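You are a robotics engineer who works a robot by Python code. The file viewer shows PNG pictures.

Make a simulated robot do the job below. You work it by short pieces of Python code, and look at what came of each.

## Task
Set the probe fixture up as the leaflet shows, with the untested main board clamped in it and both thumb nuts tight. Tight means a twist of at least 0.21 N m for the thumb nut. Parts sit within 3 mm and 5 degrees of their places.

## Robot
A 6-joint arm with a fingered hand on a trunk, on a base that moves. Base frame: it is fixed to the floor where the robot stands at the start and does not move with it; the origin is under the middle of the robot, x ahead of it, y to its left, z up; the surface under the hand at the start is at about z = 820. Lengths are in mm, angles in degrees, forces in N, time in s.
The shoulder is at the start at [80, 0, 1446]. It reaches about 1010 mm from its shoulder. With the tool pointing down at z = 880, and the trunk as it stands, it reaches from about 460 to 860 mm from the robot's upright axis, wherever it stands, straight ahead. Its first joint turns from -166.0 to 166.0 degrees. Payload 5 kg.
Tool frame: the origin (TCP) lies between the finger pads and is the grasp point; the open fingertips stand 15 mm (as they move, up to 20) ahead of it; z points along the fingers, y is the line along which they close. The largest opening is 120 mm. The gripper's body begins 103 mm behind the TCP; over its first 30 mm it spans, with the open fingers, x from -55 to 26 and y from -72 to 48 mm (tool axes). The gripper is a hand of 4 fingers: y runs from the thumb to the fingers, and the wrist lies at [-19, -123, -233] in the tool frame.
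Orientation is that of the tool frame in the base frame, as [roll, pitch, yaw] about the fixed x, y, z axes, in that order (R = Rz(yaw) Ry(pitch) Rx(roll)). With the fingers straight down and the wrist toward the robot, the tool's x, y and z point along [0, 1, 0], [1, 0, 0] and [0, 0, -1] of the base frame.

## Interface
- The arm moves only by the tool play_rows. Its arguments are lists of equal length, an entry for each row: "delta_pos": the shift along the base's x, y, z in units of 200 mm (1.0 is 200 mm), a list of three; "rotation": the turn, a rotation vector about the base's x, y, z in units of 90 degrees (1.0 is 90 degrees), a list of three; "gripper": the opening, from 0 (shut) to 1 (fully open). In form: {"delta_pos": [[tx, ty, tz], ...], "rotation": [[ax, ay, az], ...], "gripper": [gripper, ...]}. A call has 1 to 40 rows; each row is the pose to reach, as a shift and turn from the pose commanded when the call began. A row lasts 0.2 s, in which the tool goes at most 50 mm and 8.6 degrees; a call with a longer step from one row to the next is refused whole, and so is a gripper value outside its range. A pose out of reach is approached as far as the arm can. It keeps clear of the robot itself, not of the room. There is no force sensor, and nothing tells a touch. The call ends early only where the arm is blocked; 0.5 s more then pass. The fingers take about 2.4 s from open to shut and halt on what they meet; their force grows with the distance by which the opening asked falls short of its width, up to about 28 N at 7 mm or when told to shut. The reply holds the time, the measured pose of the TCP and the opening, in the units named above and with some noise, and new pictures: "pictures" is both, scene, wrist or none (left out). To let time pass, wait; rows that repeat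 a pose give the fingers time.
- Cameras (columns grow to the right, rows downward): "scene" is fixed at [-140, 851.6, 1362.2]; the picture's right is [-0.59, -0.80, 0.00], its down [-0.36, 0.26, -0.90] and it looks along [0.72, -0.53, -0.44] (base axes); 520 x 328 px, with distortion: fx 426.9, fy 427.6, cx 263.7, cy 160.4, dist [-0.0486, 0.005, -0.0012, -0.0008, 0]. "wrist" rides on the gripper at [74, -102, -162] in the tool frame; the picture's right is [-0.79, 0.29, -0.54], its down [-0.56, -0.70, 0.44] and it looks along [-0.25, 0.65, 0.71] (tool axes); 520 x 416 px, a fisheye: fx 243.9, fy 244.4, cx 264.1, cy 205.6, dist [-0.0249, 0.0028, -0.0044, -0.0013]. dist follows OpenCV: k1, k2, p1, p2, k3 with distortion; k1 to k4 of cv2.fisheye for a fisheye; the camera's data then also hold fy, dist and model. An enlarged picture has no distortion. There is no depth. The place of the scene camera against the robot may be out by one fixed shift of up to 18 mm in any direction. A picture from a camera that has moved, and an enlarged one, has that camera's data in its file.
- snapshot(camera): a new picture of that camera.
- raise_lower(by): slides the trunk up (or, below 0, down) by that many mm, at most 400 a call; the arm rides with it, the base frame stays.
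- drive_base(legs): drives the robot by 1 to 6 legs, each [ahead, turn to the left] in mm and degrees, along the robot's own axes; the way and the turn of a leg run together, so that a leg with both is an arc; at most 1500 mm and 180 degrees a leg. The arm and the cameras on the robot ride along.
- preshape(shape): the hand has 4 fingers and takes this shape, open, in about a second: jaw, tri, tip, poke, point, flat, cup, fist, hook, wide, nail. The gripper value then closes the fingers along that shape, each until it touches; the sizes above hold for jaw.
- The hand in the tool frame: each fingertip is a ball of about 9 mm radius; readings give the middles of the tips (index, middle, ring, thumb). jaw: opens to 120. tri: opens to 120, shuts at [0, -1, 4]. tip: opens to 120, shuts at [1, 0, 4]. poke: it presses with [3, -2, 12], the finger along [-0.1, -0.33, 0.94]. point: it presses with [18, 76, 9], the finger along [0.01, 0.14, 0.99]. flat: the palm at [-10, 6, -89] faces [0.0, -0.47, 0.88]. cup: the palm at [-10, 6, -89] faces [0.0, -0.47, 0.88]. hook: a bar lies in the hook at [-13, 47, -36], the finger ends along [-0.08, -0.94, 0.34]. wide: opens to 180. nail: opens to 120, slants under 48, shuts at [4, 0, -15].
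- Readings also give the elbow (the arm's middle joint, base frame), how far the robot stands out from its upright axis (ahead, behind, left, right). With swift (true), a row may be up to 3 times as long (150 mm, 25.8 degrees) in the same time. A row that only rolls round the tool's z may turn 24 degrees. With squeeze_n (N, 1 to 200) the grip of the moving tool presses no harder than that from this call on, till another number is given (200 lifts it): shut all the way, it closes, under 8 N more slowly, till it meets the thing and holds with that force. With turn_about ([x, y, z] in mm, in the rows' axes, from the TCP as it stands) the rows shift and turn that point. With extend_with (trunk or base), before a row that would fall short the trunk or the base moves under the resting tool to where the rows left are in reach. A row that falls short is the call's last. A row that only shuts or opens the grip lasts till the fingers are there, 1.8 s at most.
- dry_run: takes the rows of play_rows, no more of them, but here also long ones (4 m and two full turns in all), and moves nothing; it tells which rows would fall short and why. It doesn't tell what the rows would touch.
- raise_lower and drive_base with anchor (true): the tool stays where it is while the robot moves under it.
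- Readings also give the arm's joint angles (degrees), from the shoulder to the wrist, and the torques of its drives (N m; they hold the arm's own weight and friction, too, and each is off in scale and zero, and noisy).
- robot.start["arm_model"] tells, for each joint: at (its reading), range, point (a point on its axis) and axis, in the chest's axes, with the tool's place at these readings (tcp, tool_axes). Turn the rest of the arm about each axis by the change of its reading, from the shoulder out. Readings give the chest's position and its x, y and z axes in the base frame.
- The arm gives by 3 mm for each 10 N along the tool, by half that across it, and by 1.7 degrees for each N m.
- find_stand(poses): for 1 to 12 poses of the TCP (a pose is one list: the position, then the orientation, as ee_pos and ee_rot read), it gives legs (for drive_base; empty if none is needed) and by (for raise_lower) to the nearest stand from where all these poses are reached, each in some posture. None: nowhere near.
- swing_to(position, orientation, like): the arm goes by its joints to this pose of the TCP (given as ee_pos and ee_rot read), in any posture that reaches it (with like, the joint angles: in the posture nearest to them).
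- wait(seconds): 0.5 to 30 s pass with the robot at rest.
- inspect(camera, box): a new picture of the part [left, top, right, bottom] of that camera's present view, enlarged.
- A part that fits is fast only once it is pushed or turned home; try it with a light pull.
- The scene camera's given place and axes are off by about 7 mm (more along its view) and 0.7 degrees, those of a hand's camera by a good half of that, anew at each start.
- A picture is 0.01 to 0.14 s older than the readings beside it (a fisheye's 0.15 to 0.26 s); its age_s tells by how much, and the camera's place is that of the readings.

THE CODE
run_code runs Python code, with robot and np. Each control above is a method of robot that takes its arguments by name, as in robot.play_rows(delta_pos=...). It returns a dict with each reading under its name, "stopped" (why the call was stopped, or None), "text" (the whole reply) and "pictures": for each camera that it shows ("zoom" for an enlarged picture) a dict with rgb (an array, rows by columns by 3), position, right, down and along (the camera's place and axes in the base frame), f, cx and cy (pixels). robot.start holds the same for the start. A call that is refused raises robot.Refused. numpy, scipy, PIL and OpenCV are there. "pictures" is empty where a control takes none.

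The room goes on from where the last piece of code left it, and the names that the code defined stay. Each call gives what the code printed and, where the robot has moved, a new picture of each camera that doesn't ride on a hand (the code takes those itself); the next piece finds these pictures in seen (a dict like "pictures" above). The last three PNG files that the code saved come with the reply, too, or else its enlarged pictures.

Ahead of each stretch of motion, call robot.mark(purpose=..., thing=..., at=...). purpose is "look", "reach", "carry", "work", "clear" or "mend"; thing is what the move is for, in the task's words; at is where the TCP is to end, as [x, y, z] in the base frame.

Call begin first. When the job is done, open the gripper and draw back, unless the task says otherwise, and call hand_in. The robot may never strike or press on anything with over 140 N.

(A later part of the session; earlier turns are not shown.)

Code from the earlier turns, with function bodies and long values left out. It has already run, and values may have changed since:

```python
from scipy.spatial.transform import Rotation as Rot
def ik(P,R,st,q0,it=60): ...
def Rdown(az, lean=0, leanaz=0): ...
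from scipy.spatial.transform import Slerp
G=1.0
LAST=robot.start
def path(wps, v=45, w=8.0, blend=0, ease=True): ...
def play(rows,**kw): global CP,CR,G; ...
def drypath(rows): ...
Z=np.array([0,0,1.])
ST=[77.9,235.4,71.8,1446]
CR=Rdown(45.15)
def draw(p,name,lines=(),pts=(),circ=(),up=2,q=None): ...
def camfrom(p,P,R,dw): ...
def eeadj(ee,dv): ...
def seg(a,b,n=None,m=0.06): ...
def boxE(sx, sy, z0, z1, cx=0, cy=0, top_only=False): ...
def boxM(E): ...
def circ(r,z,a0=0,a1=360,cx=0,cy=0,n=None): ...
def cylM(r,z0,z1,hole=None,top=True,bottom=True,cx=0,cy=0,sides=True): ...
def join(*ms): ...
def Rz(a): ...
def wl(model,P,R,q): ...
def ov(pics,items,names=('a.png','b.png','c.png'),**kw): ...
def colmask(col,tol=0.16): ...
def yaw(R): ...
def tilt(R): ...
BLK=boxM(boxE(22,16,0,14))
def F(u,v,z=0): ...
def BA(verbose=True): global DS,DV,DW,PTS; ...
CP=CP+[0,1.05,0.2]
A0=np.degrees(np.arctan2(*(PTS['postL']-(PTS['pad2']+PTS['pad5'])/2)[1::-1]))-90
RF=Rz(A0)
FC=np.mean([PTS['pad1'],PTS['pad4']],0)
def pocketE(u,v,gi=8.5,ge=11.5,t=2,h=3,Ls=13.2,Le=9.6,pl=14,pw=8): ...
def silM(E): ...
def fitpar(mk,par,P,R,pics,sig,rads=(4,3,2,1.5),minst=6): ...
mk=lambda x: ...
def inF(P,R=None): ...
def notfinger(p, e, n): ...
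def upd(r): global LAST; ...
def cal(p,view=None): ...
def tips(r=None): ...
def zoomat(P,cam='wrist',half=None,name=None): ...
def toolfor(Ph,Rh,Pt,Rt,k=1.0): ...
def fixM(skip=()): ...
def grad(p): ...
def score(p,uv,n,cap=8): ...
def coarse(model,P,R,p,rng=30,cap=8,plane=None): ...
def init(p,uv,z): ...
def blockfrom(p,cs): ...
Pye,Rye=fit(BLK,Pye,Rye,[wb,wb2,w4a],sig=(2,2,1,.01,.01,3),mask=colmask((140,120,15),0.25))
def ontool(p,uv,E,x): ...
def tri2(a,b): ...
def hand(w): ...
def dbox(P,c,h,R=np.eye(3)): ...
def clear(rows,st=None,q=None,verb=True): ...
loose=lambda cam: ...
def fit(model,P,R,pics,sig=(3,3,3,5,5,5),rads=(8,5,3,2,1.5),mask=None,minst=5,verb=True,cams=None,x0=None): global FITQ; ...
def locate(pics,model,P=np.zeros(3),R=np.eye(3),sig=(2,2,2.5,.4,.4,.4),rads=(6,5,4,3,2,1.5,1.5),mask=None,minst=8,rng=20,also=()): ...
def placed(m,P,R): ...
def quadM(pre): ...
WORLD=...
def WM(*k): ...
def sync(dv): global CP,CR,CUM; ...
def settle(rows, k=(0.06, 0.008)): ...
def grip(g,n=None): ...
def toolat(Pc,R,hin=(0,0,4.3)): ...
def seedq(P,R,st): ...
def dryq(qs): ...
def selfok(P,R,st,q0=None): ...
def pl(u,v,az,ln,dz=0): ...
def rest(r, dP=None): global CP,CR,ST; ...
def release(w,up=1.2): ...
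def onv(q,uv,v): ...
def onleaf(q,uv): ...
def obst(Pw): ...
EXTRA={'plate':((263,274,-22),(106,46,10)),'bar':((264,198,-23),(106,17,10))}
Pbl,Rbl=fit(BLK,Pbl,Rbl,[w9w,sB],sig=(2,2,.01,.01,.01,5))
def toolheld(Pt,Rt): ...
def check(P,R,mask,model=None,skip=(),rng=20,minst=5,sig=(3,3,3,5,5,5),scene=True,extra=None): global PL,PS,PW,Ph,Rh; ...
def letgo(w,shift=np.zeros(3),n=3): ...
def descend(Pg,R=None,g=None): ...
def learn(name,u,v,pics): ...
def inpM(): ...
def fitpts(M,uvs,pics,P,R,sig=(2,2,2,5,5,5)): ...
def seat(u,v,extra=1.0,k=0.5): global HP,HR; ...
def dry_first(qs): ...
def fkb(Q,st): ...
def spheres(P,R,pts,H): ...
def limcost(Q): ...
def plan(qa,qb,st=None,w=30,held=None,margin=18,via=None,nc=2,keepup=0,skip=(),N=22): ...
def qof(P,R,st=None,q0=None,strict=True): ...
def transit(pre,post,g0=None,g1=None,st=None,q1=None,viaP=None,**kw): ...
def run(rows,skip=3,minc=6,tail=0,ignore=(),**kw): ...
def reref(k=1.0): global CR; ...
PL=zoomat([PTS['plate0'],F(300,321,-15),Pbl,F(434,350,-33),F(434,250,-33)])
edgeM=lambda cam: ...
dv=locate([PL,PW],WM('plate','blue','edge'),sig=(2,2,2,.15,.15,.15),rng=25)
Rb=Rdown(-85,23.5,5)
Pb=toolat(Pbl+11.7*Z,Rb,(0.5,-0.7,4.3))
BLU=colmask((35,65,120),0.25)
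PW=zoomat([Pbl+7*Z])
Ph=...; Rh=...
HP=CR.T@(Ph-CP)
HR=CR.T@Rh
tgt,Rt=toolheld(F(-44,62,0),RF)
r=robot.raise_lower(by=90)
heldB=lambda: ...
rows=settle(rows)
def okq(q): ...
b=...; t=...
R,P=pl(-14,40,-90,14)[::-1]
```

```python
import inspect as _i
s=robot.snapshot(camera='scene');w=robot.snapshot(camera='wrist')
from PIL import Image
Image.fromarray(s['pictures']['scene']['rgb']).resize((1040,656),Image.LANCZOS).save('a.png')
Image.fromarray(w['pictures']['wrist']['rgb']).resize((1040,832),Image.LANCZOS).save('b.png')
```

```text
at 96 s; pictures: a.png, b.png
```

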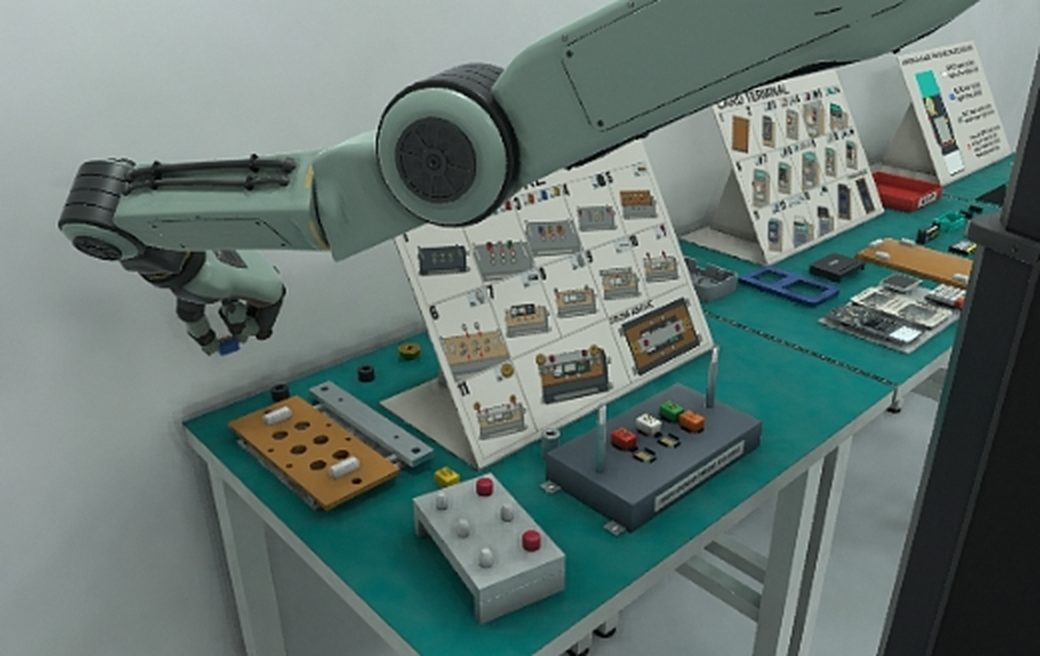

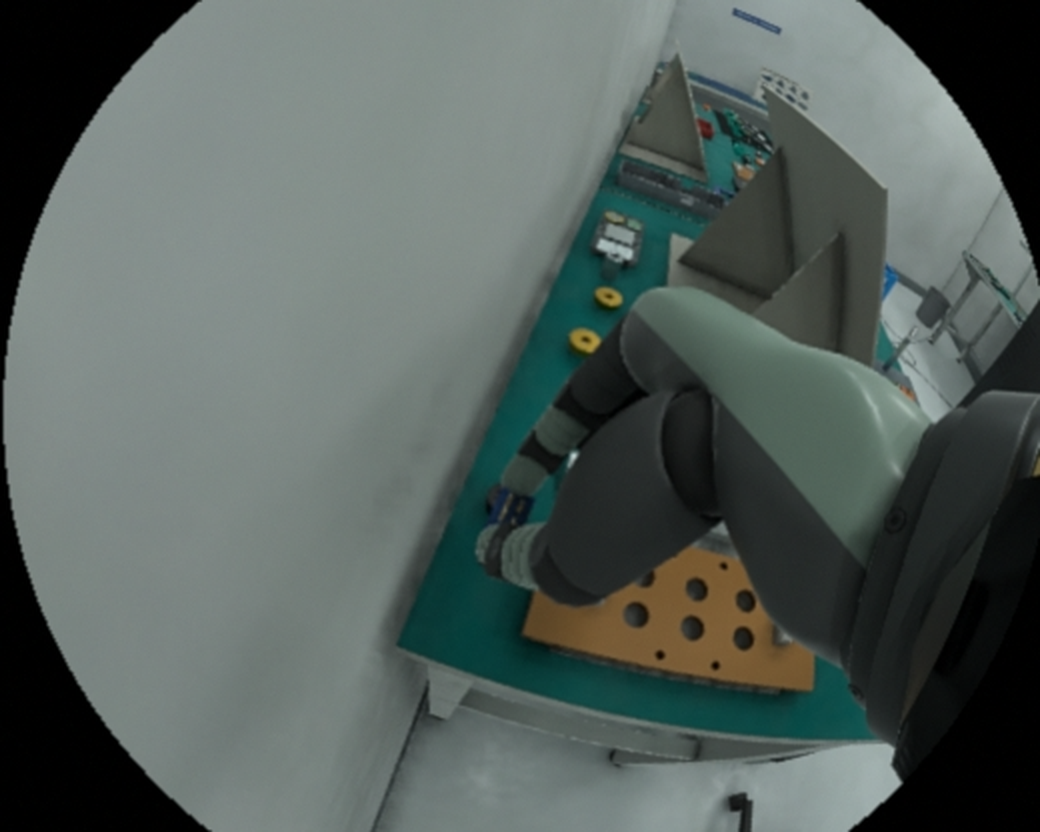

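```python
print(LAST['text'] if 'text' in LAST else LAST)
print(HP,HR,inF(CP+CR@HP,CR@HR))
```

```text
time_s: 95.5
ee_pos: [777.4, 596.0, 927.7]
ee_rot: [-179.9, -23.5, 4.9]
gripper_width: 19.9
shape: tip
fingertips: [[2.1, 17.2, 4.5], [-11.0, -3.5, -68.6], [-32.7, -6.6, -77.1], [-0.3, -19.3, 3.5]]
joint angles: [45.0, 55.3, 0.0, 27.5, -43.0, -86.0, 132.3]
joint torques: [-1.86, 32.88, 0.81, 10.09, -1.37, -0.41, 0.04]
elbow: [385.2, 521.5, 1213.5]
trunk travel left (down, up): [-694.0, 146.0]
robot x, y, heading: [78.0, 235.6, 80.1]
stands out: [633.0, 296.0, 338.0, 646.0]
chest position: [77.4, 236.4, 1416.3]
chest axes: [[0.175, 0.9846, -0.0003], [-0.9846, 0.175, 0.0004], [0.0005, 0.0003, 1.0]]
[-4.65 -1.46 14.84] [[-0.08  0.91  0.4 ]
 [ 1.    0.09  0.  ]
 [-0.03  0.4  -0.92]] uvz [396.4  294.76  56.69] rot [ -0.03   0.2  -95.97]
at 96 s; pictures: none, as the robot has not moved
```

```python
EXTRA['blocks']=((14,0,9),(11,48,10));EXTRA['orange']=((-14,-40,9),(11,8,10));EXTRA['sleeve1']=((85,72,-15),(10,10,18));EXTRA['yellow']=(tuple(RF.T@(Pye-FC)+[0,0,9]),(11,8,10))
for u,v in((44,72),(44,0),(44,30),(-44,30),(-44,45)):
  for yw in ((-100,-90,-75,-60) if u>0 else (20,30)):
    Rb_=Rz(A0+yw);P1,R1=toolheld(F(u,v,0),Rb_)
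    azr=yw+90 if u>0 else yw-90
    for ln in (14,):
        R2=Rdown(A0+azr,ln,A0+azr+90);P2=toolat(F(u,v,11.3),R2)
        q1,e1=ik(P1,R1,ST,seedq(P1,R1,ST));q2,e2=ik(P2,R2,ST,seedq(P2,R2,ST))
        b1=clear([(P1,R1,32/120)],q=q1,verb=False)[0];b2=clear([(P2,R2,28/120)],q=q2,verb=False)[0]
        f=lambda b:{k:v[0] for k,v in b.items() if v[0]<12 and k!='base'}
        print(u,v,yw,'ok',round(okq(q1),1),round(okq(q2),1),round(e1+e2,3),q1.round(),q2.round(),f(b1),f(b2))
P3,R3=pl(-14,40,-90,14);print(qof(P3,R3).round())
```

```text
44 72 -100 ok 7.2 29.9 0.0 [  49.  -13.    0.  120.  -45. -104.  115.] [ 90. -19.   0. 128.  15. -73.  -1.] {'postL': 2.9, 'blocks': 4.3} {'postL': 4.8, 'sleeve1': 2.6}
44 72 -90 ok 3.7 25.8 0.0 [ 51. -17.   0. 123. -42. -95. 107.] [ 94. -17.   0. 126.  23. -78. -14.] {'postL': 0.5, 'blocks': 9.9} {'postL': 10.6, 'blocks': 9.6, 'sleeve1': 2.4}
44 72 -75 ok 5.6 21.9 0.0 [ 57. -22.   0. 127. -36. -81.  93.] [ 98. -12.   0. 122.  32. -87. -29.] {'postL': -11.1} {'blocks': 3.0, 'sleeve1': 3.0}
44 72 -60 ok 24.7 18.1 0.0 [ 67. -25.   0. 129. -24. -68.  71.] [ 99.  -6.   0. 117.  37. -96. -42.] {'postL': -17.6} {'blocks': -3.1, 'sleeve1': 4.8}
44 0 -100 ok 20.0 14.8 0.0 [ 64. -16.   0. 123. -42. -94. 105.] [105. -15.   0. 125.  24. -78. -15.] {'blocks': 4.3} {'blocks': -13.7}
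44 0 -90 ok 29.2 12.1 0.0 [ 67. -19.   0. 125. -38. -85.  96.] [108. -12.   0. 122.  30. -84. -25.] {'blocks': 0.3} {'blocks': -14.0}
44 0 -75 ok 26.7 10.2 0.0 [ 76. -23.   0. 128. -28. -71.  77.] [110.  -7.   0. 117.  36. -93. -38.] {'blocks': -5.7} {'blocks': -13.2}
44 0 -60 ok 25.3 10.2 0.0 [ 88. -25.   0. 129. -10. -62.  50.] [ 110.   -1.    0.  112.   40. -102.  -49.] {'postR': 2.3, 'blocks': -8.7} {'blocks': -12.6}
44 30 -100 ok 14.2 20.7 0.0 [ 57. -15.   0. 122. -43. -98. 110.] [ 99. -17.   0. 126.  21. -76. -10.] {'postL': 1.8, 'blocks': 4.3} {'blocks': -13.7}
44 30 -90 ok 24.8 17.4 0.0 [ 60. -18.   0. 125. -40. -89. 101.] [103. -14.   0. 124.  28. -82. -21.] {'postL': 2.3, 'blocks': 4.3} {'blocks': -14.0}
44 30 -75 ok 26.9 14.7 0.0 [ 68. -23.   0. 128. -32. -75.  84.] [105.  -9.   0. 120.  35. -91. -35.] {'postL': 9.1, 'blocks': -2.3} {'blocks': -13.2}
44 30 -60 ok 24.6 14.2 0.0 [ 79. -25.   0. 129. -16. -64.  59.] [ 106.   -4.    0.  114.   39. -100.  -46.] {'blocks': -7.9} {'blocks': -12.6}
-44 30 20 ok 1.4 19.1 0.0 [ 119.  -11.    0.  119.   45. -108.  -47.] [ 61. -31.   0. 135. -35. -86.  84.] {'blocks': 4.9} {}
-44 30 30 ok 0.7 16.3 0.0 [ 116.   -7.    0.  115.   46. -113.  -52.] [ 68. -34.   0. 136. -29. -76.  71.] {'blocks': 6.8} {}
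-44 45 20 ok 3.5 -7.6 0.0 [ 116.  -13.    0.  120.   45. -106.  -46.] [ 56. -30.   0. 135. -36. -89.  88.] {'blocks': 7.5} {}
-44 45 30 ok 2.1 16.7 0.0 [ 114.   -9.    0.  117.   46. -112.  -51.] [ 62. -33.   0. 136. -31. -79.  76.] {} {}
[  55.  -19.    0.  128.  -41. -106.  101.]
at 96 s; pictures: none, as the robot has not moved
```

```python
for u,v in((49,58),(49,64),(49,70),(49,78)):
  for yw in (-105,-98,-92):
    Rb_=Rz(A0+yw);P1,R1=toolheld(F(u,v,0),Rb_);azr=yw+90;ln=14
    R2=Rdown(A0+azr,ln,A0+azr+90);P2=toolat(F(u,v,11.3),R2)
    q1,e1=ik(P1,R1,ST,seedq(P1,R1,ST));q2,e2=ik(P2,R2,ST,seedq(P2,R2,ST))
    b1=clear([(P1,R1,28/120)],q=q1,verb=False)[0];b2=clear([(P2,R2,26/120)],q=q2,verb=False)[0]
    f=lambda b:{k:(v[0],v[2]) for k,v in b.items() if v[0]<14}
    print(u,v,yw,'ok',round(okq(q1),1),round(okq(q2),1),round(e1+e2,3),f(b1),f(b2))
pz=zoomat([F(85,72,-15),F(30,50,0)],'scene',name='a.png')
draw(pz,'a.png',lines=[circ(10,z)@RF.T+F(85,72,0) for z in(-33.3,1.7)])
```

```text
49 58 -105 ok 8.2 29.5 0.0 {'postL': (5.7, 27), 'base': (1.8, 15), 'blocks': (6.3, 3)} {'base': (1.6, 15), 'blocks': (3.2, 17), 'sleeve1': (4.5, 0)}
49 58 -98 ok 7.3 26.2 0.0 {'postL': (0.4, 27), 'base': (1.8, 15), 'blocks': (10.1, 3)} {'base': (1.6, 15), 'blocks': (0.1, 17), 'sleeve1': (2.5, 0)}
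49 58 -92 ok 5.6 23.9 0.0 {'postL': (-4.3, 26), 'base': (1.8, 15), 'blocks': (13.3, 54)} {'base': (1.6, 15), 'blocks': (-2.6, 17), 'sleeve1': (1.2, 0)}
49 64 -105 ok 7.4 30.6 0.0 {'postL': (4.2, 59), 'base': (1.8, 15), 'blocks': (6.3, 3)} {'postL': (10.8, 23), 'base': (1.6, 15), 'blocks': (9.1, 17), 'sleeve1': (1.1, 0)}
49 64 -98 ok 7.2 27.6 0.0 {'postL': (3.3, 27), 'base': (1.8, 15), 'blocks': (10.1, 3)} {'base': (1.6, 15), 'blocks': (5.8, 17), 'sleeve1': (0.2, 0)}
49 64 -92 ok 5.4 25.2 0.0 {'postL': (-1.1, 26), 'base': (1.8, 15), 'blocks': (13.4, 3)} {'base': (1.6, 15), 'blocks': (3.1, 17), 'sleeve1': (0.0, 0)}
49 70 -105 ok 6.7 30.4 0.0 {'postL': (-0.8, 59), 'base': (1.8, 15), 'blocks': (6.3, 3)} {'postL': (4.8, 23), 'base': (1.6, 15), 'sleeve1': (0.4, 0)}
49 70 -98 ok 7.2 28.9 0.0 {'postL': (5.7, 59), 'base': (1.8, 15), 'blocks': (10.1, 3)} {'postL': (9.9, 22), 'base': (1.6, 15), 'blocks': (11.6, 18), 'sleeve1': (0.1, 0)}
49 70 -92 ok 5.2 26.4 0.0 {'postL': (2.6, 27), 'base': (1.8, 15), 'blocks': (13.4, 3)} {'postL': (13.8, 21), 'base': (1.6, 15), 'blocks': (8.7, 18), 'sleeve1': (0.0, 0)}
49 78 -105 ok 5.8 30.1 0.0 {'postL': (-6.2, 57), 'base': (1.8, 15), 'blocks': (6.3, 3)} {'postL': (-3.0, 23), 'base': (1.6, 15), 'sleeve1': (0.4, 0)}
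49 78 -98 ok 7.3 30.7 0.0 {'postL': (-0.7, 58), 'base': (1.8, 15), 'blocks': (10.1, 3)} {'postL': (2.4, 23), 'base': (1.6, 15), 'sleeve1': (0.1, 0)}
49 78 -92 ok 5.2 28.1 0.0 {'postL': (4.2, 59), 'base': (1.8, 15), 'blocks': (13.4, 3)} {'postL': (6.6, 22), 'base': (1.6, 15), 'sleeve1': (0.0, 0)}
at 96 s; pictures: a.png
```

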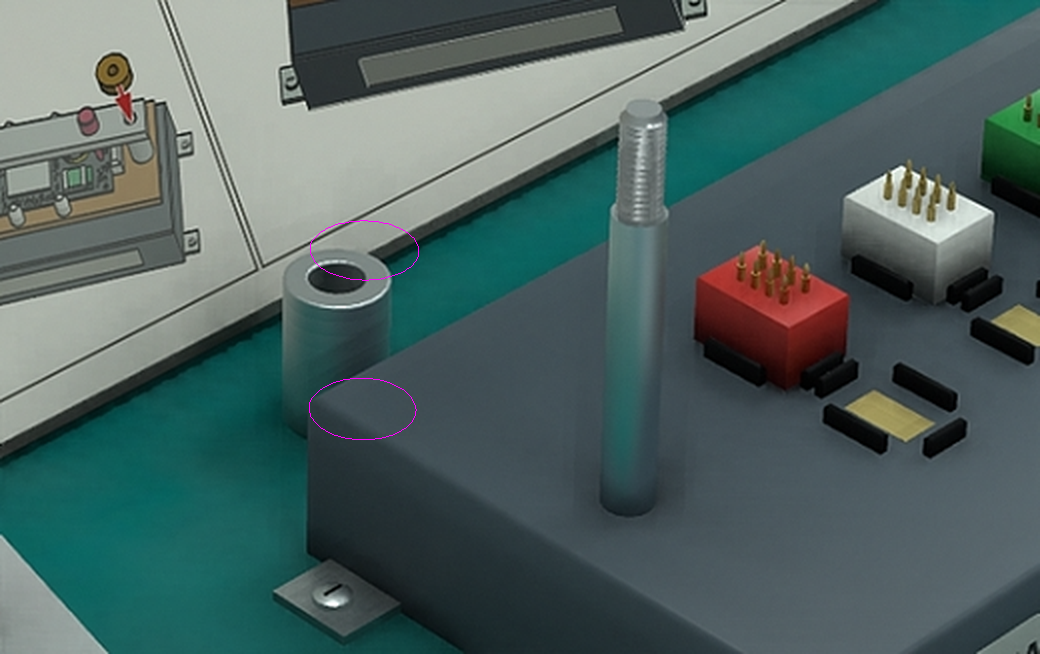

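```python
Rsd=Rz(A0+30);P1,R1=toolheld(F(-45,45,0),Rsd);print(selfok(P1,R1,ST))
R2=Rdown(A0-60,14,A0+30);P2=toolat(F(-45,45,11.3),R2);print(selfok(P2,R2,ST))
va=toolheld(F(150,230,110),Rz(A0-55));vb=toolheld(F(-30,130,110),Rz(A0))
rows=settle(transit([],[(P1+30*Z,R1,0,35),(P1+5*Z,R1,0,20)],0,0,held=heldB(),viaP=[va,vb],keepup=0.02))
print(len(rows),drypath(rows));b=clear([(P,R,20/120) for P,R,g in rows])
for P,R,g in rows[::3]: print(inF(P+R@HP,R@HR))
print(b[1][::3].round())
```

```text
ok [ 114.   -9.    0.  117.   46. -112.  -51.]
ok [ 62. -34.   0. 136. -31. -79.  76.]
Traceback (most recent call last):
  File "code89", line 4, in <module>
    rows=settle(transit([],[(P1+30*Z,R1,0,35),(P1+5*Z,R1,0,20)],0,0,held=heldB(),viaP=[va,vb],keepup=0.02))
                ~~~~~~~^^^^^^^^^^^^^^^^^^^^^^^^^^^^^^^^^^^^^^^^^^^^^^^^^^^^^^^^^^^^^^^^^^^^^^^^^^^^^^^^^^^
  File "code78", line 6, in transit
    qa=qof(a[0],a[1],st,np.array(LAST['joint angles'],float));qb=qof(post[0][0],post[0][1],st,q1)
                                                                 ~~~^^^^^^^^^^^^^^^^^^^^^^^^^^^^^
  File "code78", line 3, in qof
    st=st or ST;q,e=ik(P,R,st,seedq(P,R,st) if q0 is None else q0);assert e<3e-3 or not strict,(e,q);return q
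                                                                          ^^^^^^^^^^^^^^^^^^^^
AssertionError: (np.float64(0.013141960587713943), array([ 114.3 ,   -7.79,    0.  ,  120.93,   47.46, -115.  ,  -46.81]))
at 96 s; pictures: scene
```

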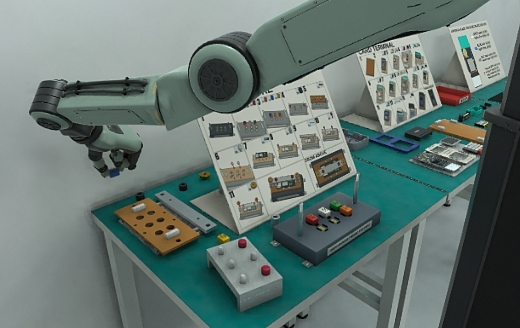

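```python
Rsd=Rz(A0+29);P1,R1=toolheld(F(-45,44,0),Rsd)
Pa,Ra=toolheld(F(-47,47,30),Rz(A0+20))
rows=settle(transit([],[(Pa,Ra,0,35),(P1+5*Z,R1,0,20)],0,0,held=heldB(),viaP=[va,vb],keepup=0.02))
print(len(rows),drypath(rows));b=clear([(P,R,20/120) for P,R,g in rows])
for P,R,g in rows[::2]: print(inF(P+R@HP,R@HR))
print(b[1][::2].round())
```

```text
plan cost 611.9 lim 0.0 len 550.0 {'leaf': 17.5, 'postL': 17.1, 'blocks': 17.5}
20 every row is in reach
clear {'leaf': (16.1, 5, 49), 'postL': (15.5, 13, 15), 'base': (6.8, 19, 15), 'blocks': (16.5, 19, 3)} ikerr 0.0001 qend [ 115.   -9.    0.  118.   46. -112.  -50.] J6 min -112.0
uvz [381.01 299.94  57.92] rot [ -1.    -0.24 -92.38]
uvz [299.65 288.57  70.92] rot [ -3.29   1.89 -78.15]
uvz [227.71 253.79  88.46] rot [ -4.14   5.02 -63.17]
uvz [177.01 218.25 102.53] rot [ -4.92   6.22 -47.81]
uvz [140.27 181.86 107.53] rot [ -6.01   5.94 -32.42]
uvz [106.85 138.08  97.41] rot [ -6.98   5.36 -17.04]
uvz [59.51 87.44 70.52] rot [-6.24  4.92 -1.66]
uvz [-8.52 53.33 41.21] rot [-2.56  2.61 13.08]
uvz [-45.74  45.11  14.19] rot [-0.   -0.   25.69]
uvz [-45.01  44.01   5.07] rot [-0.   -0.   28.97]
[[  44.   49.    0.   40.  -44.  -89.  126.]
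 [  43.   29.    0.   79.  -41.  -97.  101.]
 [  46.   16.    0.  105.  -34.  -99.   80.]
 [  52.    8.    0.  120.  -23.  -98.   61.]
 [  62.    2.    0.  129.  -10.  -96.   42.]
 [  75.   -3.    0.  132.    7.  -95.   20.]
 [  92.   -6.    0.  131.   25.  -97.   -5.]
 [ 109.  -10.    0.  127.   40. -105.  -30.]
 [ 115.  -10.    0.  120.   46. -111.  -47.]
 [ 115.   -9.    0.  118.   46. -112.  -50.]]
at 96 s; pictures: scene
```

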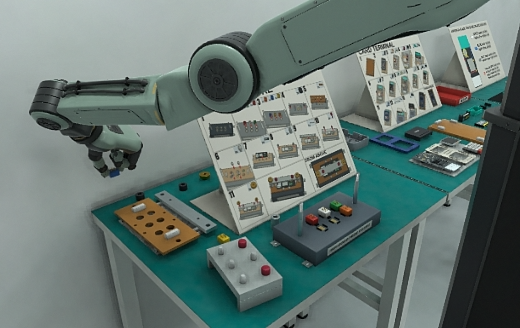

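```python
def dense(rows,k=3,w=20):
    out=[];prev=(CP,CR,G)
    for P,R,g in rows:
        sl=Slerp([0,1],Rot.from_matrix([prev[1],R]))
        for t in np.arange(1,k+1)/k: gg=prev[2]*(1-t)+g*t;out.append((prev[0]*(1-t)+P*t,sl(t).as_matrix(),max(gg,w/120)))
        prev=(P,R,g)
    return out
Pa,Ra=toolheld(F(-48,44,36),Rz(A0+17))
rows=settle(transit([],[(Pa,Ra,0,35),(P1+5*Z,R1,0,20)],0,0,held=heldB(),viaP=[va,vb],keepup=0.02,margin=26,N=30))
t=drypath(rows);print(len(rows),t);b=clear(dense(rows))[0]
if 'every' in t and min(v[0] for k,v in b.items() if k!='base')>13:
    robot.mark(purpose='carry',thing='blue block',at=[float(x) for x in P1])
    play(rows);dv=check(F(-45,44,5),Rsd,BLU,skip=(0,1,2,5),extra=inpM())
```

```text
plan cost 616.0 lim 0.0 len 568.0 {'leaf': 25.6, 'postL': 25.4, 'blocks': 25.8}
20 every row is in reach
clear {'leaf': (24.4, 19, 34), 'postL': (21.2, 59, 7), 'base': (6.8, 59, 15), 'blocks': (16.5, 59, 3)} ikerr 0.0001 qend [ 115.   -9.    0.  118.   46. -112.  -50.] J6 min -112.0
t 100.5 stop None pos [367.2, 302.6, 877.7] err [-1.16 -0.78  2.45] rerr [-0.14  0.26  0.01] w 19.8
  q [114.6, -9.1, 0.0, 118.4, 46.0, -112.6, -49.2] tq [-1.55, 9.17, 0.92, 10.16, 1.43, -0.11, 0.18] chest [77.0, 235.5, 1414.8] tips [[2.1, 17.2, 4.5], [-11.0, -3.5, -68.6], [-32.7, -6.6, -77.1], [-0.3, -19.3, 3.5]]
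tool true-cmd [-1.44 -1.17  1.98 -0.06 -0.   -0.06] sd [0.17 0.28 0.39 0.31 0.34 0.2 ] n [182, 79] inl 0.85
by hand pose uvz [-46.55  42.97   6.98] rot [-0.06  0.02 28.94]
fit d [ 1.79  1.76 -2.21  1.96 -1.97  1.85] sd [0.15 0.12 0.16 0.7  0.86 0.33] n [75, 125] inl 0.80
seen uvz [-44.6   44.54   4.77] rot [ 1.11 -2.53 30.78]
at 100 s; pictures: scene, a.png, b.png, c.png
```

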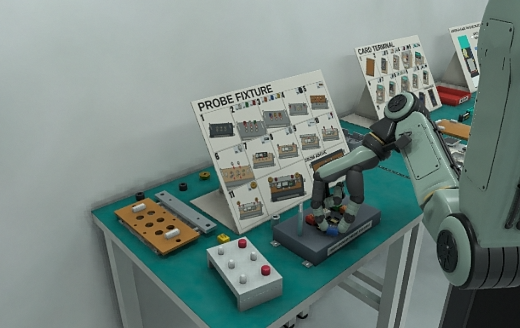

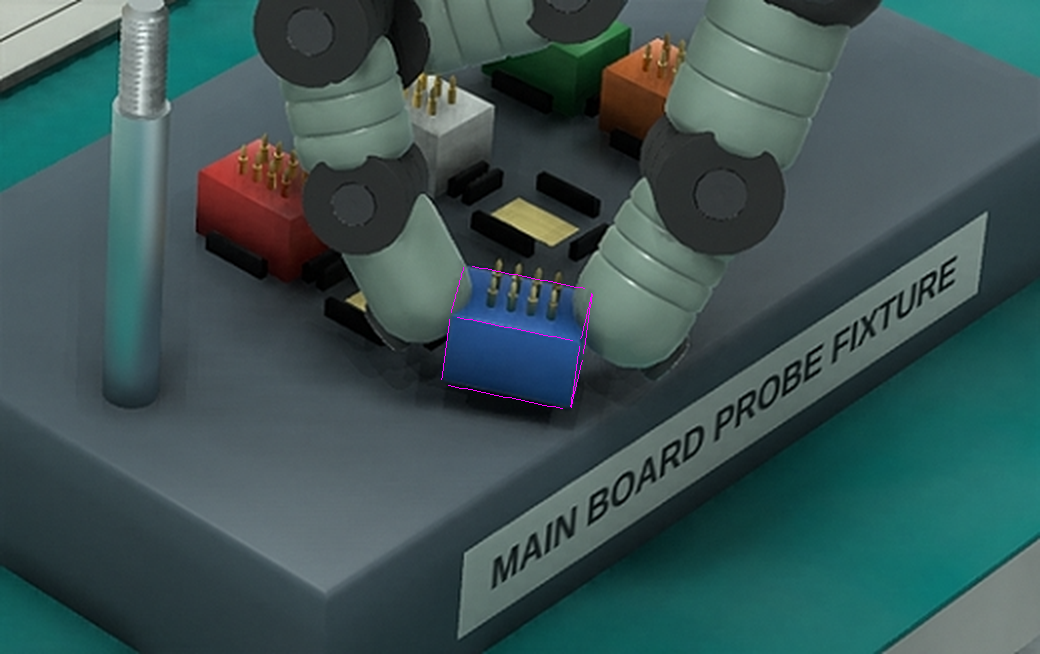

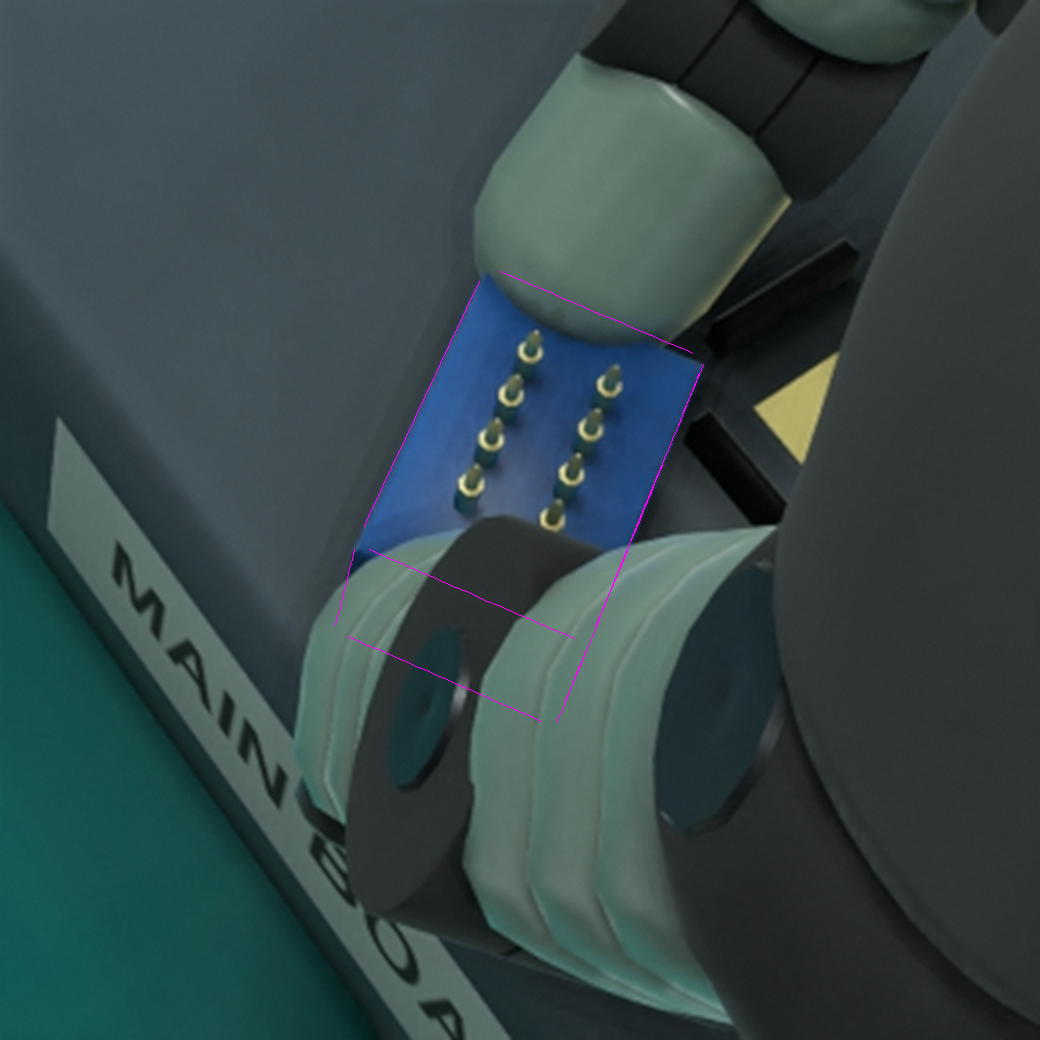

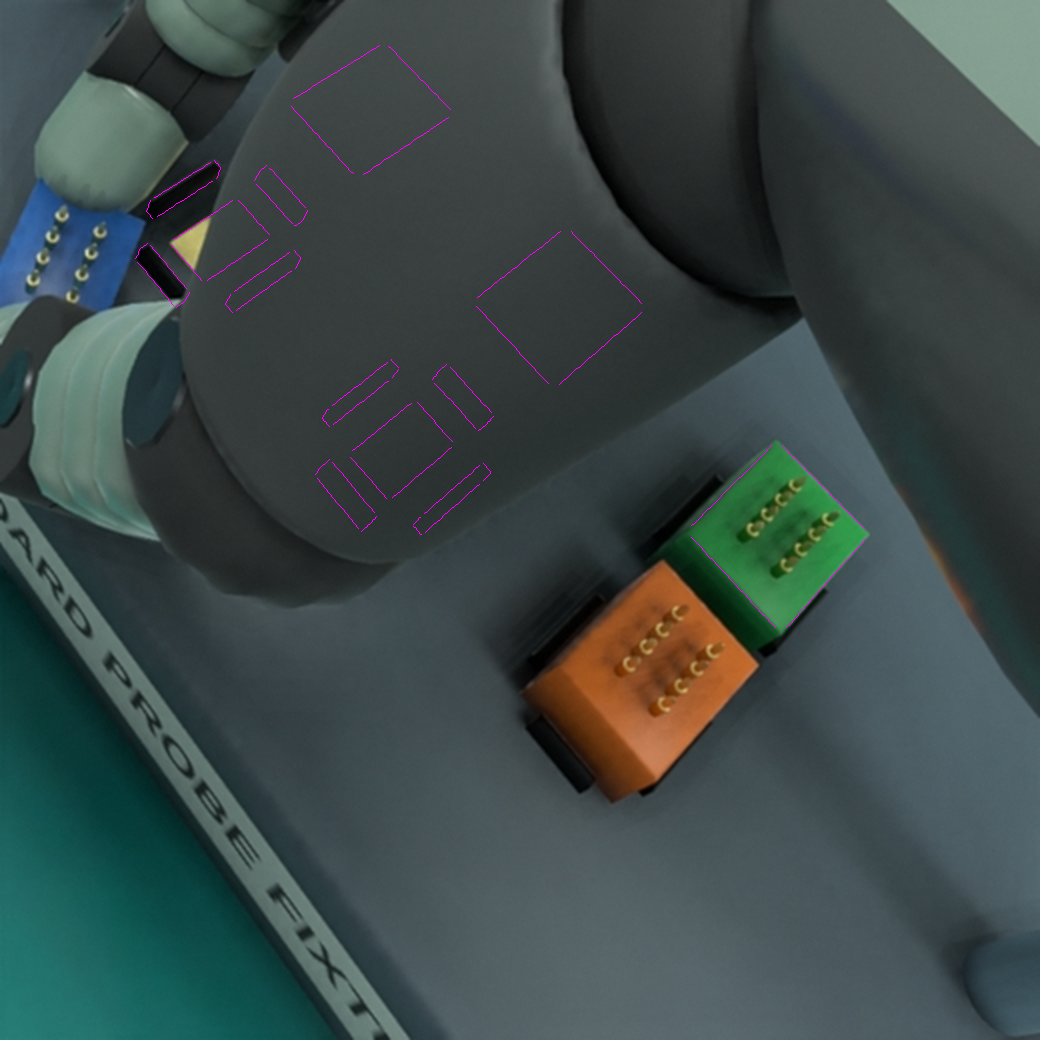

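```python
learn('orange',-14,-40,[PL])
sync(dv);h=Ph[2]-FC[2];HP=CR.T@(Ph-CP);HR=CR.T@Rh
P1,R1=toolfor(Ph,Rh,np.r_[Ph[:2],FC[2]-0.5],Rz(A0+30.5),0.5)
play([(CP*0.4+P1*0.6,R1,0),(CP*0.05+P1*0.95,R1,0),(P1,R1,0)])
Pbl=np.r_[Ph[:2],FC[2]];Rbl=Rz(A0+30.5)
robot.mark(purpose='reach',thing='blue block',at=[float(x) for x in Pbl+7*Z])
R2=Rdown(A0-59.5,14,A0+30.5);P2=toolat(Pbl+11.5*Z,R2)
grip(27/120)
Rm=Slerp([0,1],Rot.from_matrix([CR,R2]))
rows=settle(path([(CP+12*Z,CR,32/120,12),(toolat(Pbl+29*Z,Rm(0.5).as_matrix()),Rm(0.5).as_matrix(),33/120),(P2+13*Z,R2,26/120)],blend=0.5))
t=drypath(rows);print(len(rows),t);b=clear(dense(rows))[0]
if 'every' in t and min(v[0] for k,v in b.items() if k!='base')>5:
    play(rows)
    PS=zoomat([Pbl+8*Z],'scene');PW=zoomat([Pbl+8*Z]);PL=zoomat([F(u,v) for u in(-30,30) for v in (-55,55)])
    M=join(fixM((0,1,2,5)),inpM());dv=locate([PL,PW],M,FC,RF)
    Ph,Rh=fit(BLK,Pbl,Rbl,[PW,PS],mask=BLU,sig=(2,2,.2,.1,.1,4));print(inF(Ph,Rh))
    ov([PS,PW],[(BLK,Ph,Rh)]);ov([PL],[(M,FC,RF)],names=['c.png'])
```

```text
orange uvz [-13.94 -40.33  -0.28] rot [ 0.  -0.  -0.2] sd [0.19 0.07 0.28 0.01 0.01 0.58] n [93] inl 0.97
t 101.3 stop None pos [367.4, 303.7, 870.8] err [ 0.19  1.2  -1.19] rerr [ 0.08 -0.06  0.3 ] w 19.8
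  q [113.9, -9.1, 0.0, 117.9, 44.7, -112.0, -49.2] tq [-2.05, 8.28, 0.8, 8.79, 0.96, -0.06, 0.06] chest [76.9, 235.4, 1414.8] tips [[2.1, 17.2, 4.5], [-11.0, -3.5, -68.6], [-32.7, -6.6, -77.1], [0.2, -19.2, 2.7]]
t 102.6 stop None pos [367.9, 304.1, 870.9] err [ 0.69  1.6  -1.09] rerr [ 0.08 -0.06  0.3 ] w 27.9
  q [113.9, -9.1, 0.0, 117.9, 44.7, -111.9, -49.3] tq [-1.83, 8.69, 0.85, 9.9, 1.4, -0.11, 0.11] chest [77.0, 235.4, 1414.8] tips [[1.8, 21.7, 4.9], [-10.9, -4.2, -64.6], [-32.9, -8.0, -72.4], [0.0, -22.8, 2.9]]
16 every row is in reach
clear {'postL': (18.2, 2, 6), 'base': (5.5, 0, 0), 'blocks': (13.2, 14, 2)} ikerr 0.0 qend [ 63. -33.   0. 138. -31. -80.  74.] J6 min -113.0
t 105.9 stop None pos [366.0, 303.6, 883.1] err [ 0.31 -0.11 -0.36] rerr [ 0.2  -0.1  -0.02] w 28.8
  q [62.8, -33.3, 0.0, 138.4, -30.7, -80.4, 74.0] tq [-1.4, 0.56, 0.8, 10.74, -0.92, 0.68, 0.09] chest [76.9, 235.6, 1414.8] tips [[1.2, 23.3, 4.7], [-11.8, -5.8, -55.3], [-32.5, -8.1, -64.9], [0.0, -22.8, 2.9]]
tool true-cmd [1.49 1.11 0.48 0.43 0.01 0.09] sd [0.12 0.16 0.41 0.15 0.21 0.07] n [626, 253] inl 0.97
fit d [-0.06 -0.04  0.05  0.01 -0.01 -0.24] sd [0.08 0.12 0.19 0.1  0.1  0.39] n [111, 66] inl 0.89
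uvz [-44.66  44.51   0.05] rot [ 0.   -0.01 30.26]
at 106 s; pictures: scene, a.png, b.png, c.png
```

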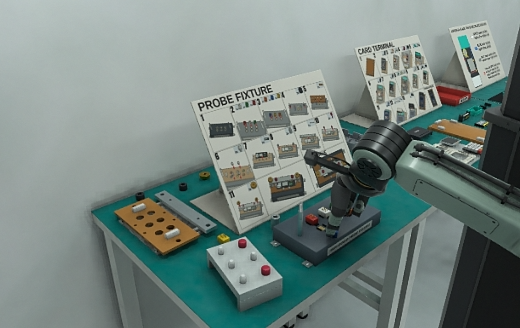

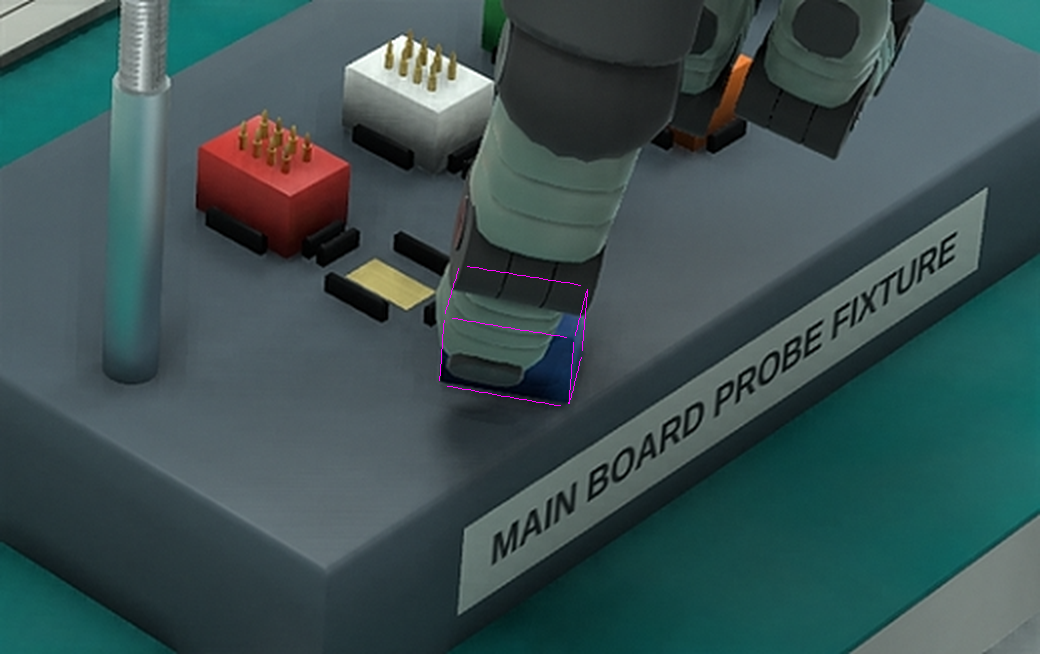

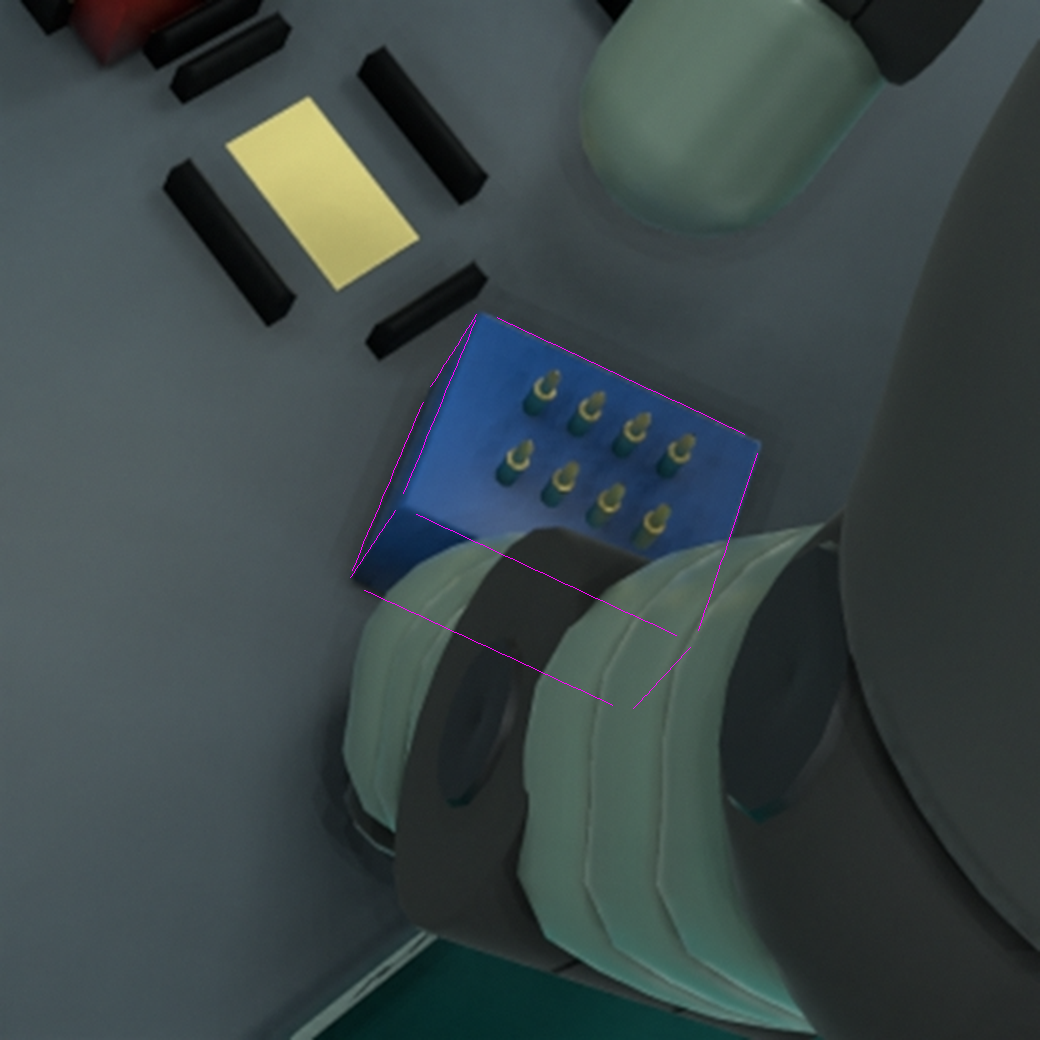

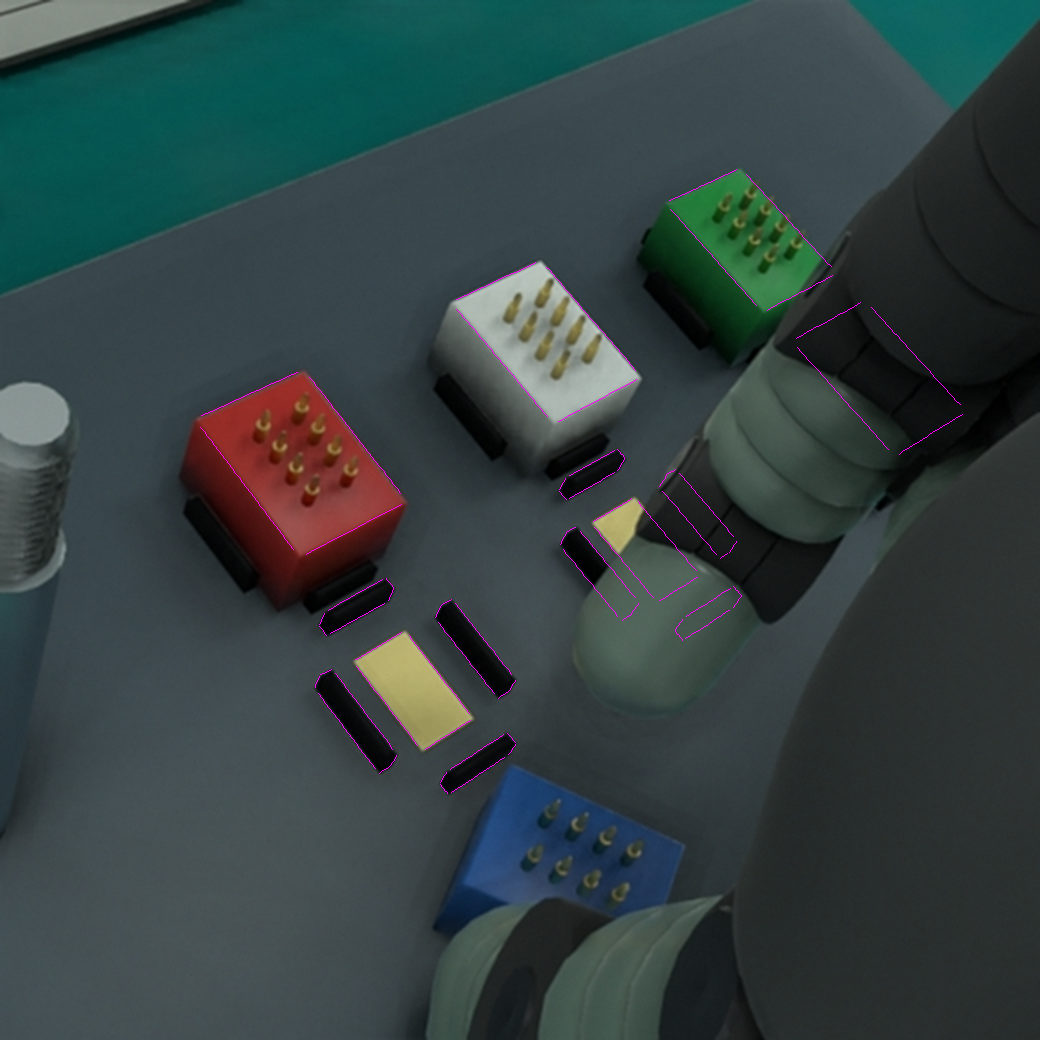

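```python
sync(dv);Pbl,Rbl=Ph.copy(),Rh.copy()
R2=Rdown(A0+30.3-90,14,A0+30.3);P2=toolat(Pbl+11.7*Z,R2,(0.5,-0.8,4.3))
descend(P2,R2,24/120);grip(0,10)
HP=CR.T@(Pbl-CP);HR=CR.T@Rbl
P3,R3=toolheld(F(-14,40,6),RF);Pm,Rm=toolheld(F(-40,43,11),Rz(A0+22));Pn,Rn=toolheld(F(-20,40,11),Rz(A0+3))
robot.mark(purpose='carry',thing='blue block',at=[float(x) for x in P3-6*Z])
rows=settle(path([(CP+7*Z,CR,0,8),(Pm,Rm,0,15),(Pn,Rn,0,15),(P3,R3,0,10)],blend=0.5))
t=drypath(rows);print(len(rows),t);b=clear(dense(rows,w=14))[0]
if 'every' in t and b['postL'][0]>5:
    play(rows);dv=check(F(-14,40,6),RF,BLU,skip=(0,1,2,5),extra=inpM())
```

```text
t 107.1 stop None pos [366.1, 303.0, 870.2] err [ 0.39  0.26 -0.39] rerr [-0.24  0.32 -0.14] w 25.1
  q [62.4, -33.3, 0.0, 136.2, -31.4, -79.2, 75.6] tq [-1.77, 0.15, 0.63, 11.07, -1.02, 0.72, 0.13] chest [76.9, 235.5, 1414.8] tips [[1.6, 20.5, 5.0], [-11.8, -5.8, -55.3], [-32.5, -8.1, -64.9], [0.2, -21.8, 2.4]]
t 108.2 stop None pos [366.1, 302.9, 870.3] err [ 0.39  0.16 -0.29] rerr [-0.24  0.32 -0.14] w 14.7
  q [62.4, -33.3, 0.0, 136.2, -31.4, -79.3, 75.6] tq [-2.37, -0.92, 0.57, 11.46, -1.1, 0.71, 0.15] chest [77.0, 235.5, 1414.8] tips [[2.5, 14.4, 3.7], [-10.9, -4.8, -57.8], [-33.2, -6.9, -67.9], [-0.2, -16.6, 3.2]]
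9 would fall short: row 4, 5, 6, 7, 8, 9 (row 4: the arm would meet the robot's body; short by 9.0 mm and 9.0 degrees; another posture of the arm reaches the last pose; with extend_with the robot looks for a place from which the rows are in reach)
clear {'postL': (10.7, 26, 23), 'base': (2.9, 0, 15), 'blocks': (8.4, 23, 0)} ikerr 0.0001 qend [  55.  -19.    0.  129.  -41. -106.  101.] J6 min -106.0
at 108 s; pictures: scene
```

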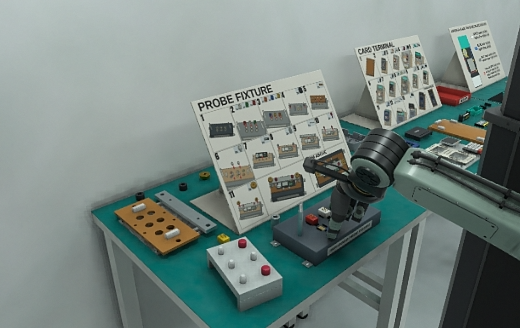

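```python
for mids in ([(-36,38,11,25),(-18,32,11,9)],[(-34,34,11,24),(-17,28,11,8)],[(-34,38,11,28),(-17,33,11,14),(-14,34,10,3)]):
    wps=[(CP+7*Z,CR,0,8)]+[toolheld(F(u,v,z),Rz(A0+y))+(0,15) for u,v,z,y in mids]+[(P3,R3,0,10)]
    rows=settle(path(wps,blend=0.5));t=drypath(rows);print(len(rows),t[:90]);b=clear(dense(rows,w=14));print(b[1][2::3,:2].round(1).tolist())
```

```text
8 every row is in reach
clear {'postL': (10.7, 23, 23), 'base': (3.1, 0, 15), 'blocks': (8.4, 18, 0)} ikerr 0.0 qend [  55.  -19.    0.  129.  -41. -106.  101.] J6 min -106.0
[[63.1, -33.5], [62.4, -31.5], [60.3, -27.7], [58.6, -23.9], [56.1, -20.3], [54.9, -18.7], [54.8, -18.6], [54.8, -18.6]]
9 every row is in reach
clear {'postL': (10.7, 26, 23), 'base': (3.0, 0, 15), 'blocks': (8.4, 20, 0), 'orange': (29.2, 14, 4)} ikerr 0.0001 qend [  55.  -19.    0.  129.  -41. -106.  101.] J6 min -106.0
[[63.1, -33.5], [63.2, -32.1], [62.3, -29.1], [60.3, -25.6], [58.5, -22.2], [55.9, -19.7], [54.9, -18.6], [54.8, -18.6], [54.8, -18.6]]
9 every row is in reach
clear {'postL': (10.7, 26, 23), 'base': (3.1, 0, 15), 'blocks': (7.7, 14, 0)} ikerr 0.0001 qend [  55.  -19.    0.  129.  -41. -106.  101.] J6 min -106.0
[[63.1, -33.5], [63.9, -32.1], [62.5, -28.9], [60.1, -25.2], [57.9, -22.0], [55.9, -19.3], [54.9, -18.6], [54.8, -18.6], [54.8, -18.6]]
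at 108 s; pictures: scene
```

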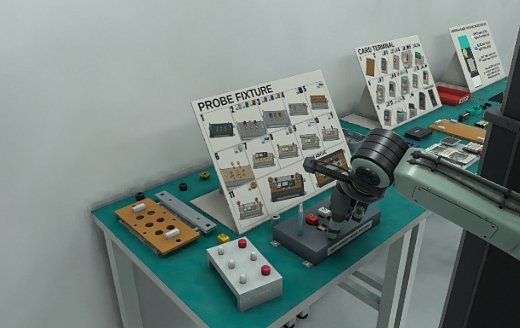

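```python
mids=[(-36,37,11,25),(-19,31,11,9)]
wps=[(CP+7*Z,CR,0,8)]+[toolheld(F(u,v,z),Rz(A0+y))+(0,15) for u,v,z,y in mids]+[(P3,R3,0,10)]
rows=settle(path(wps,blend=0.5));t=drypath(rows);print(t)
if 'every' in t:
    play(rows);dv=check(F(-14,40,6),RF,BLU,skip=(0,1,2,5),extra=inpM())
```

```text
every row is in reach
t 109.9 stop None pos [394.3, 301.4, 874.5] err [-1.69 -0.58 -2.04] rerr [-0.22  0.27 -0.23] w 14.0
  q [54.5, -18.4, 0.0, 128.4, -41.4, -106.8, 100.7] tq [-1.51, 5.36, 0.82, 10.27, -1.19, 0.24, 0.09] chest [76.9, 235.4, 1414.8] tips [[2.5, 14.4, 3.7], [-11.3, -3.7, -69.3], [-33.8, -6.0, -77.6], [0.2, -15.4, 3.3]]
tool true-cmd [ 1.22  0.06 -0.98 -0.02  0.37 -0.16] sd [0.06 0.21 0.4  0.16 0.18 0.05] n [442, 183] inl 0.91
by hand pose uvz [-12.88  39.93   5.01] rot [ 0.02  0.37 -0.16]
fit d [-0.07 -1.81  1.49  0.41 -0.94  2.8 ] sd [0.11 0.28 0.21 1.1  0.53 0.43] n [81, 77] inl 0.89
seen uvz [-13.14  38.14   6.5 ] rot [ 0.32 -0.6   2.64]
at 110 s; pictures: scene, a.png, b.png, c.png
```

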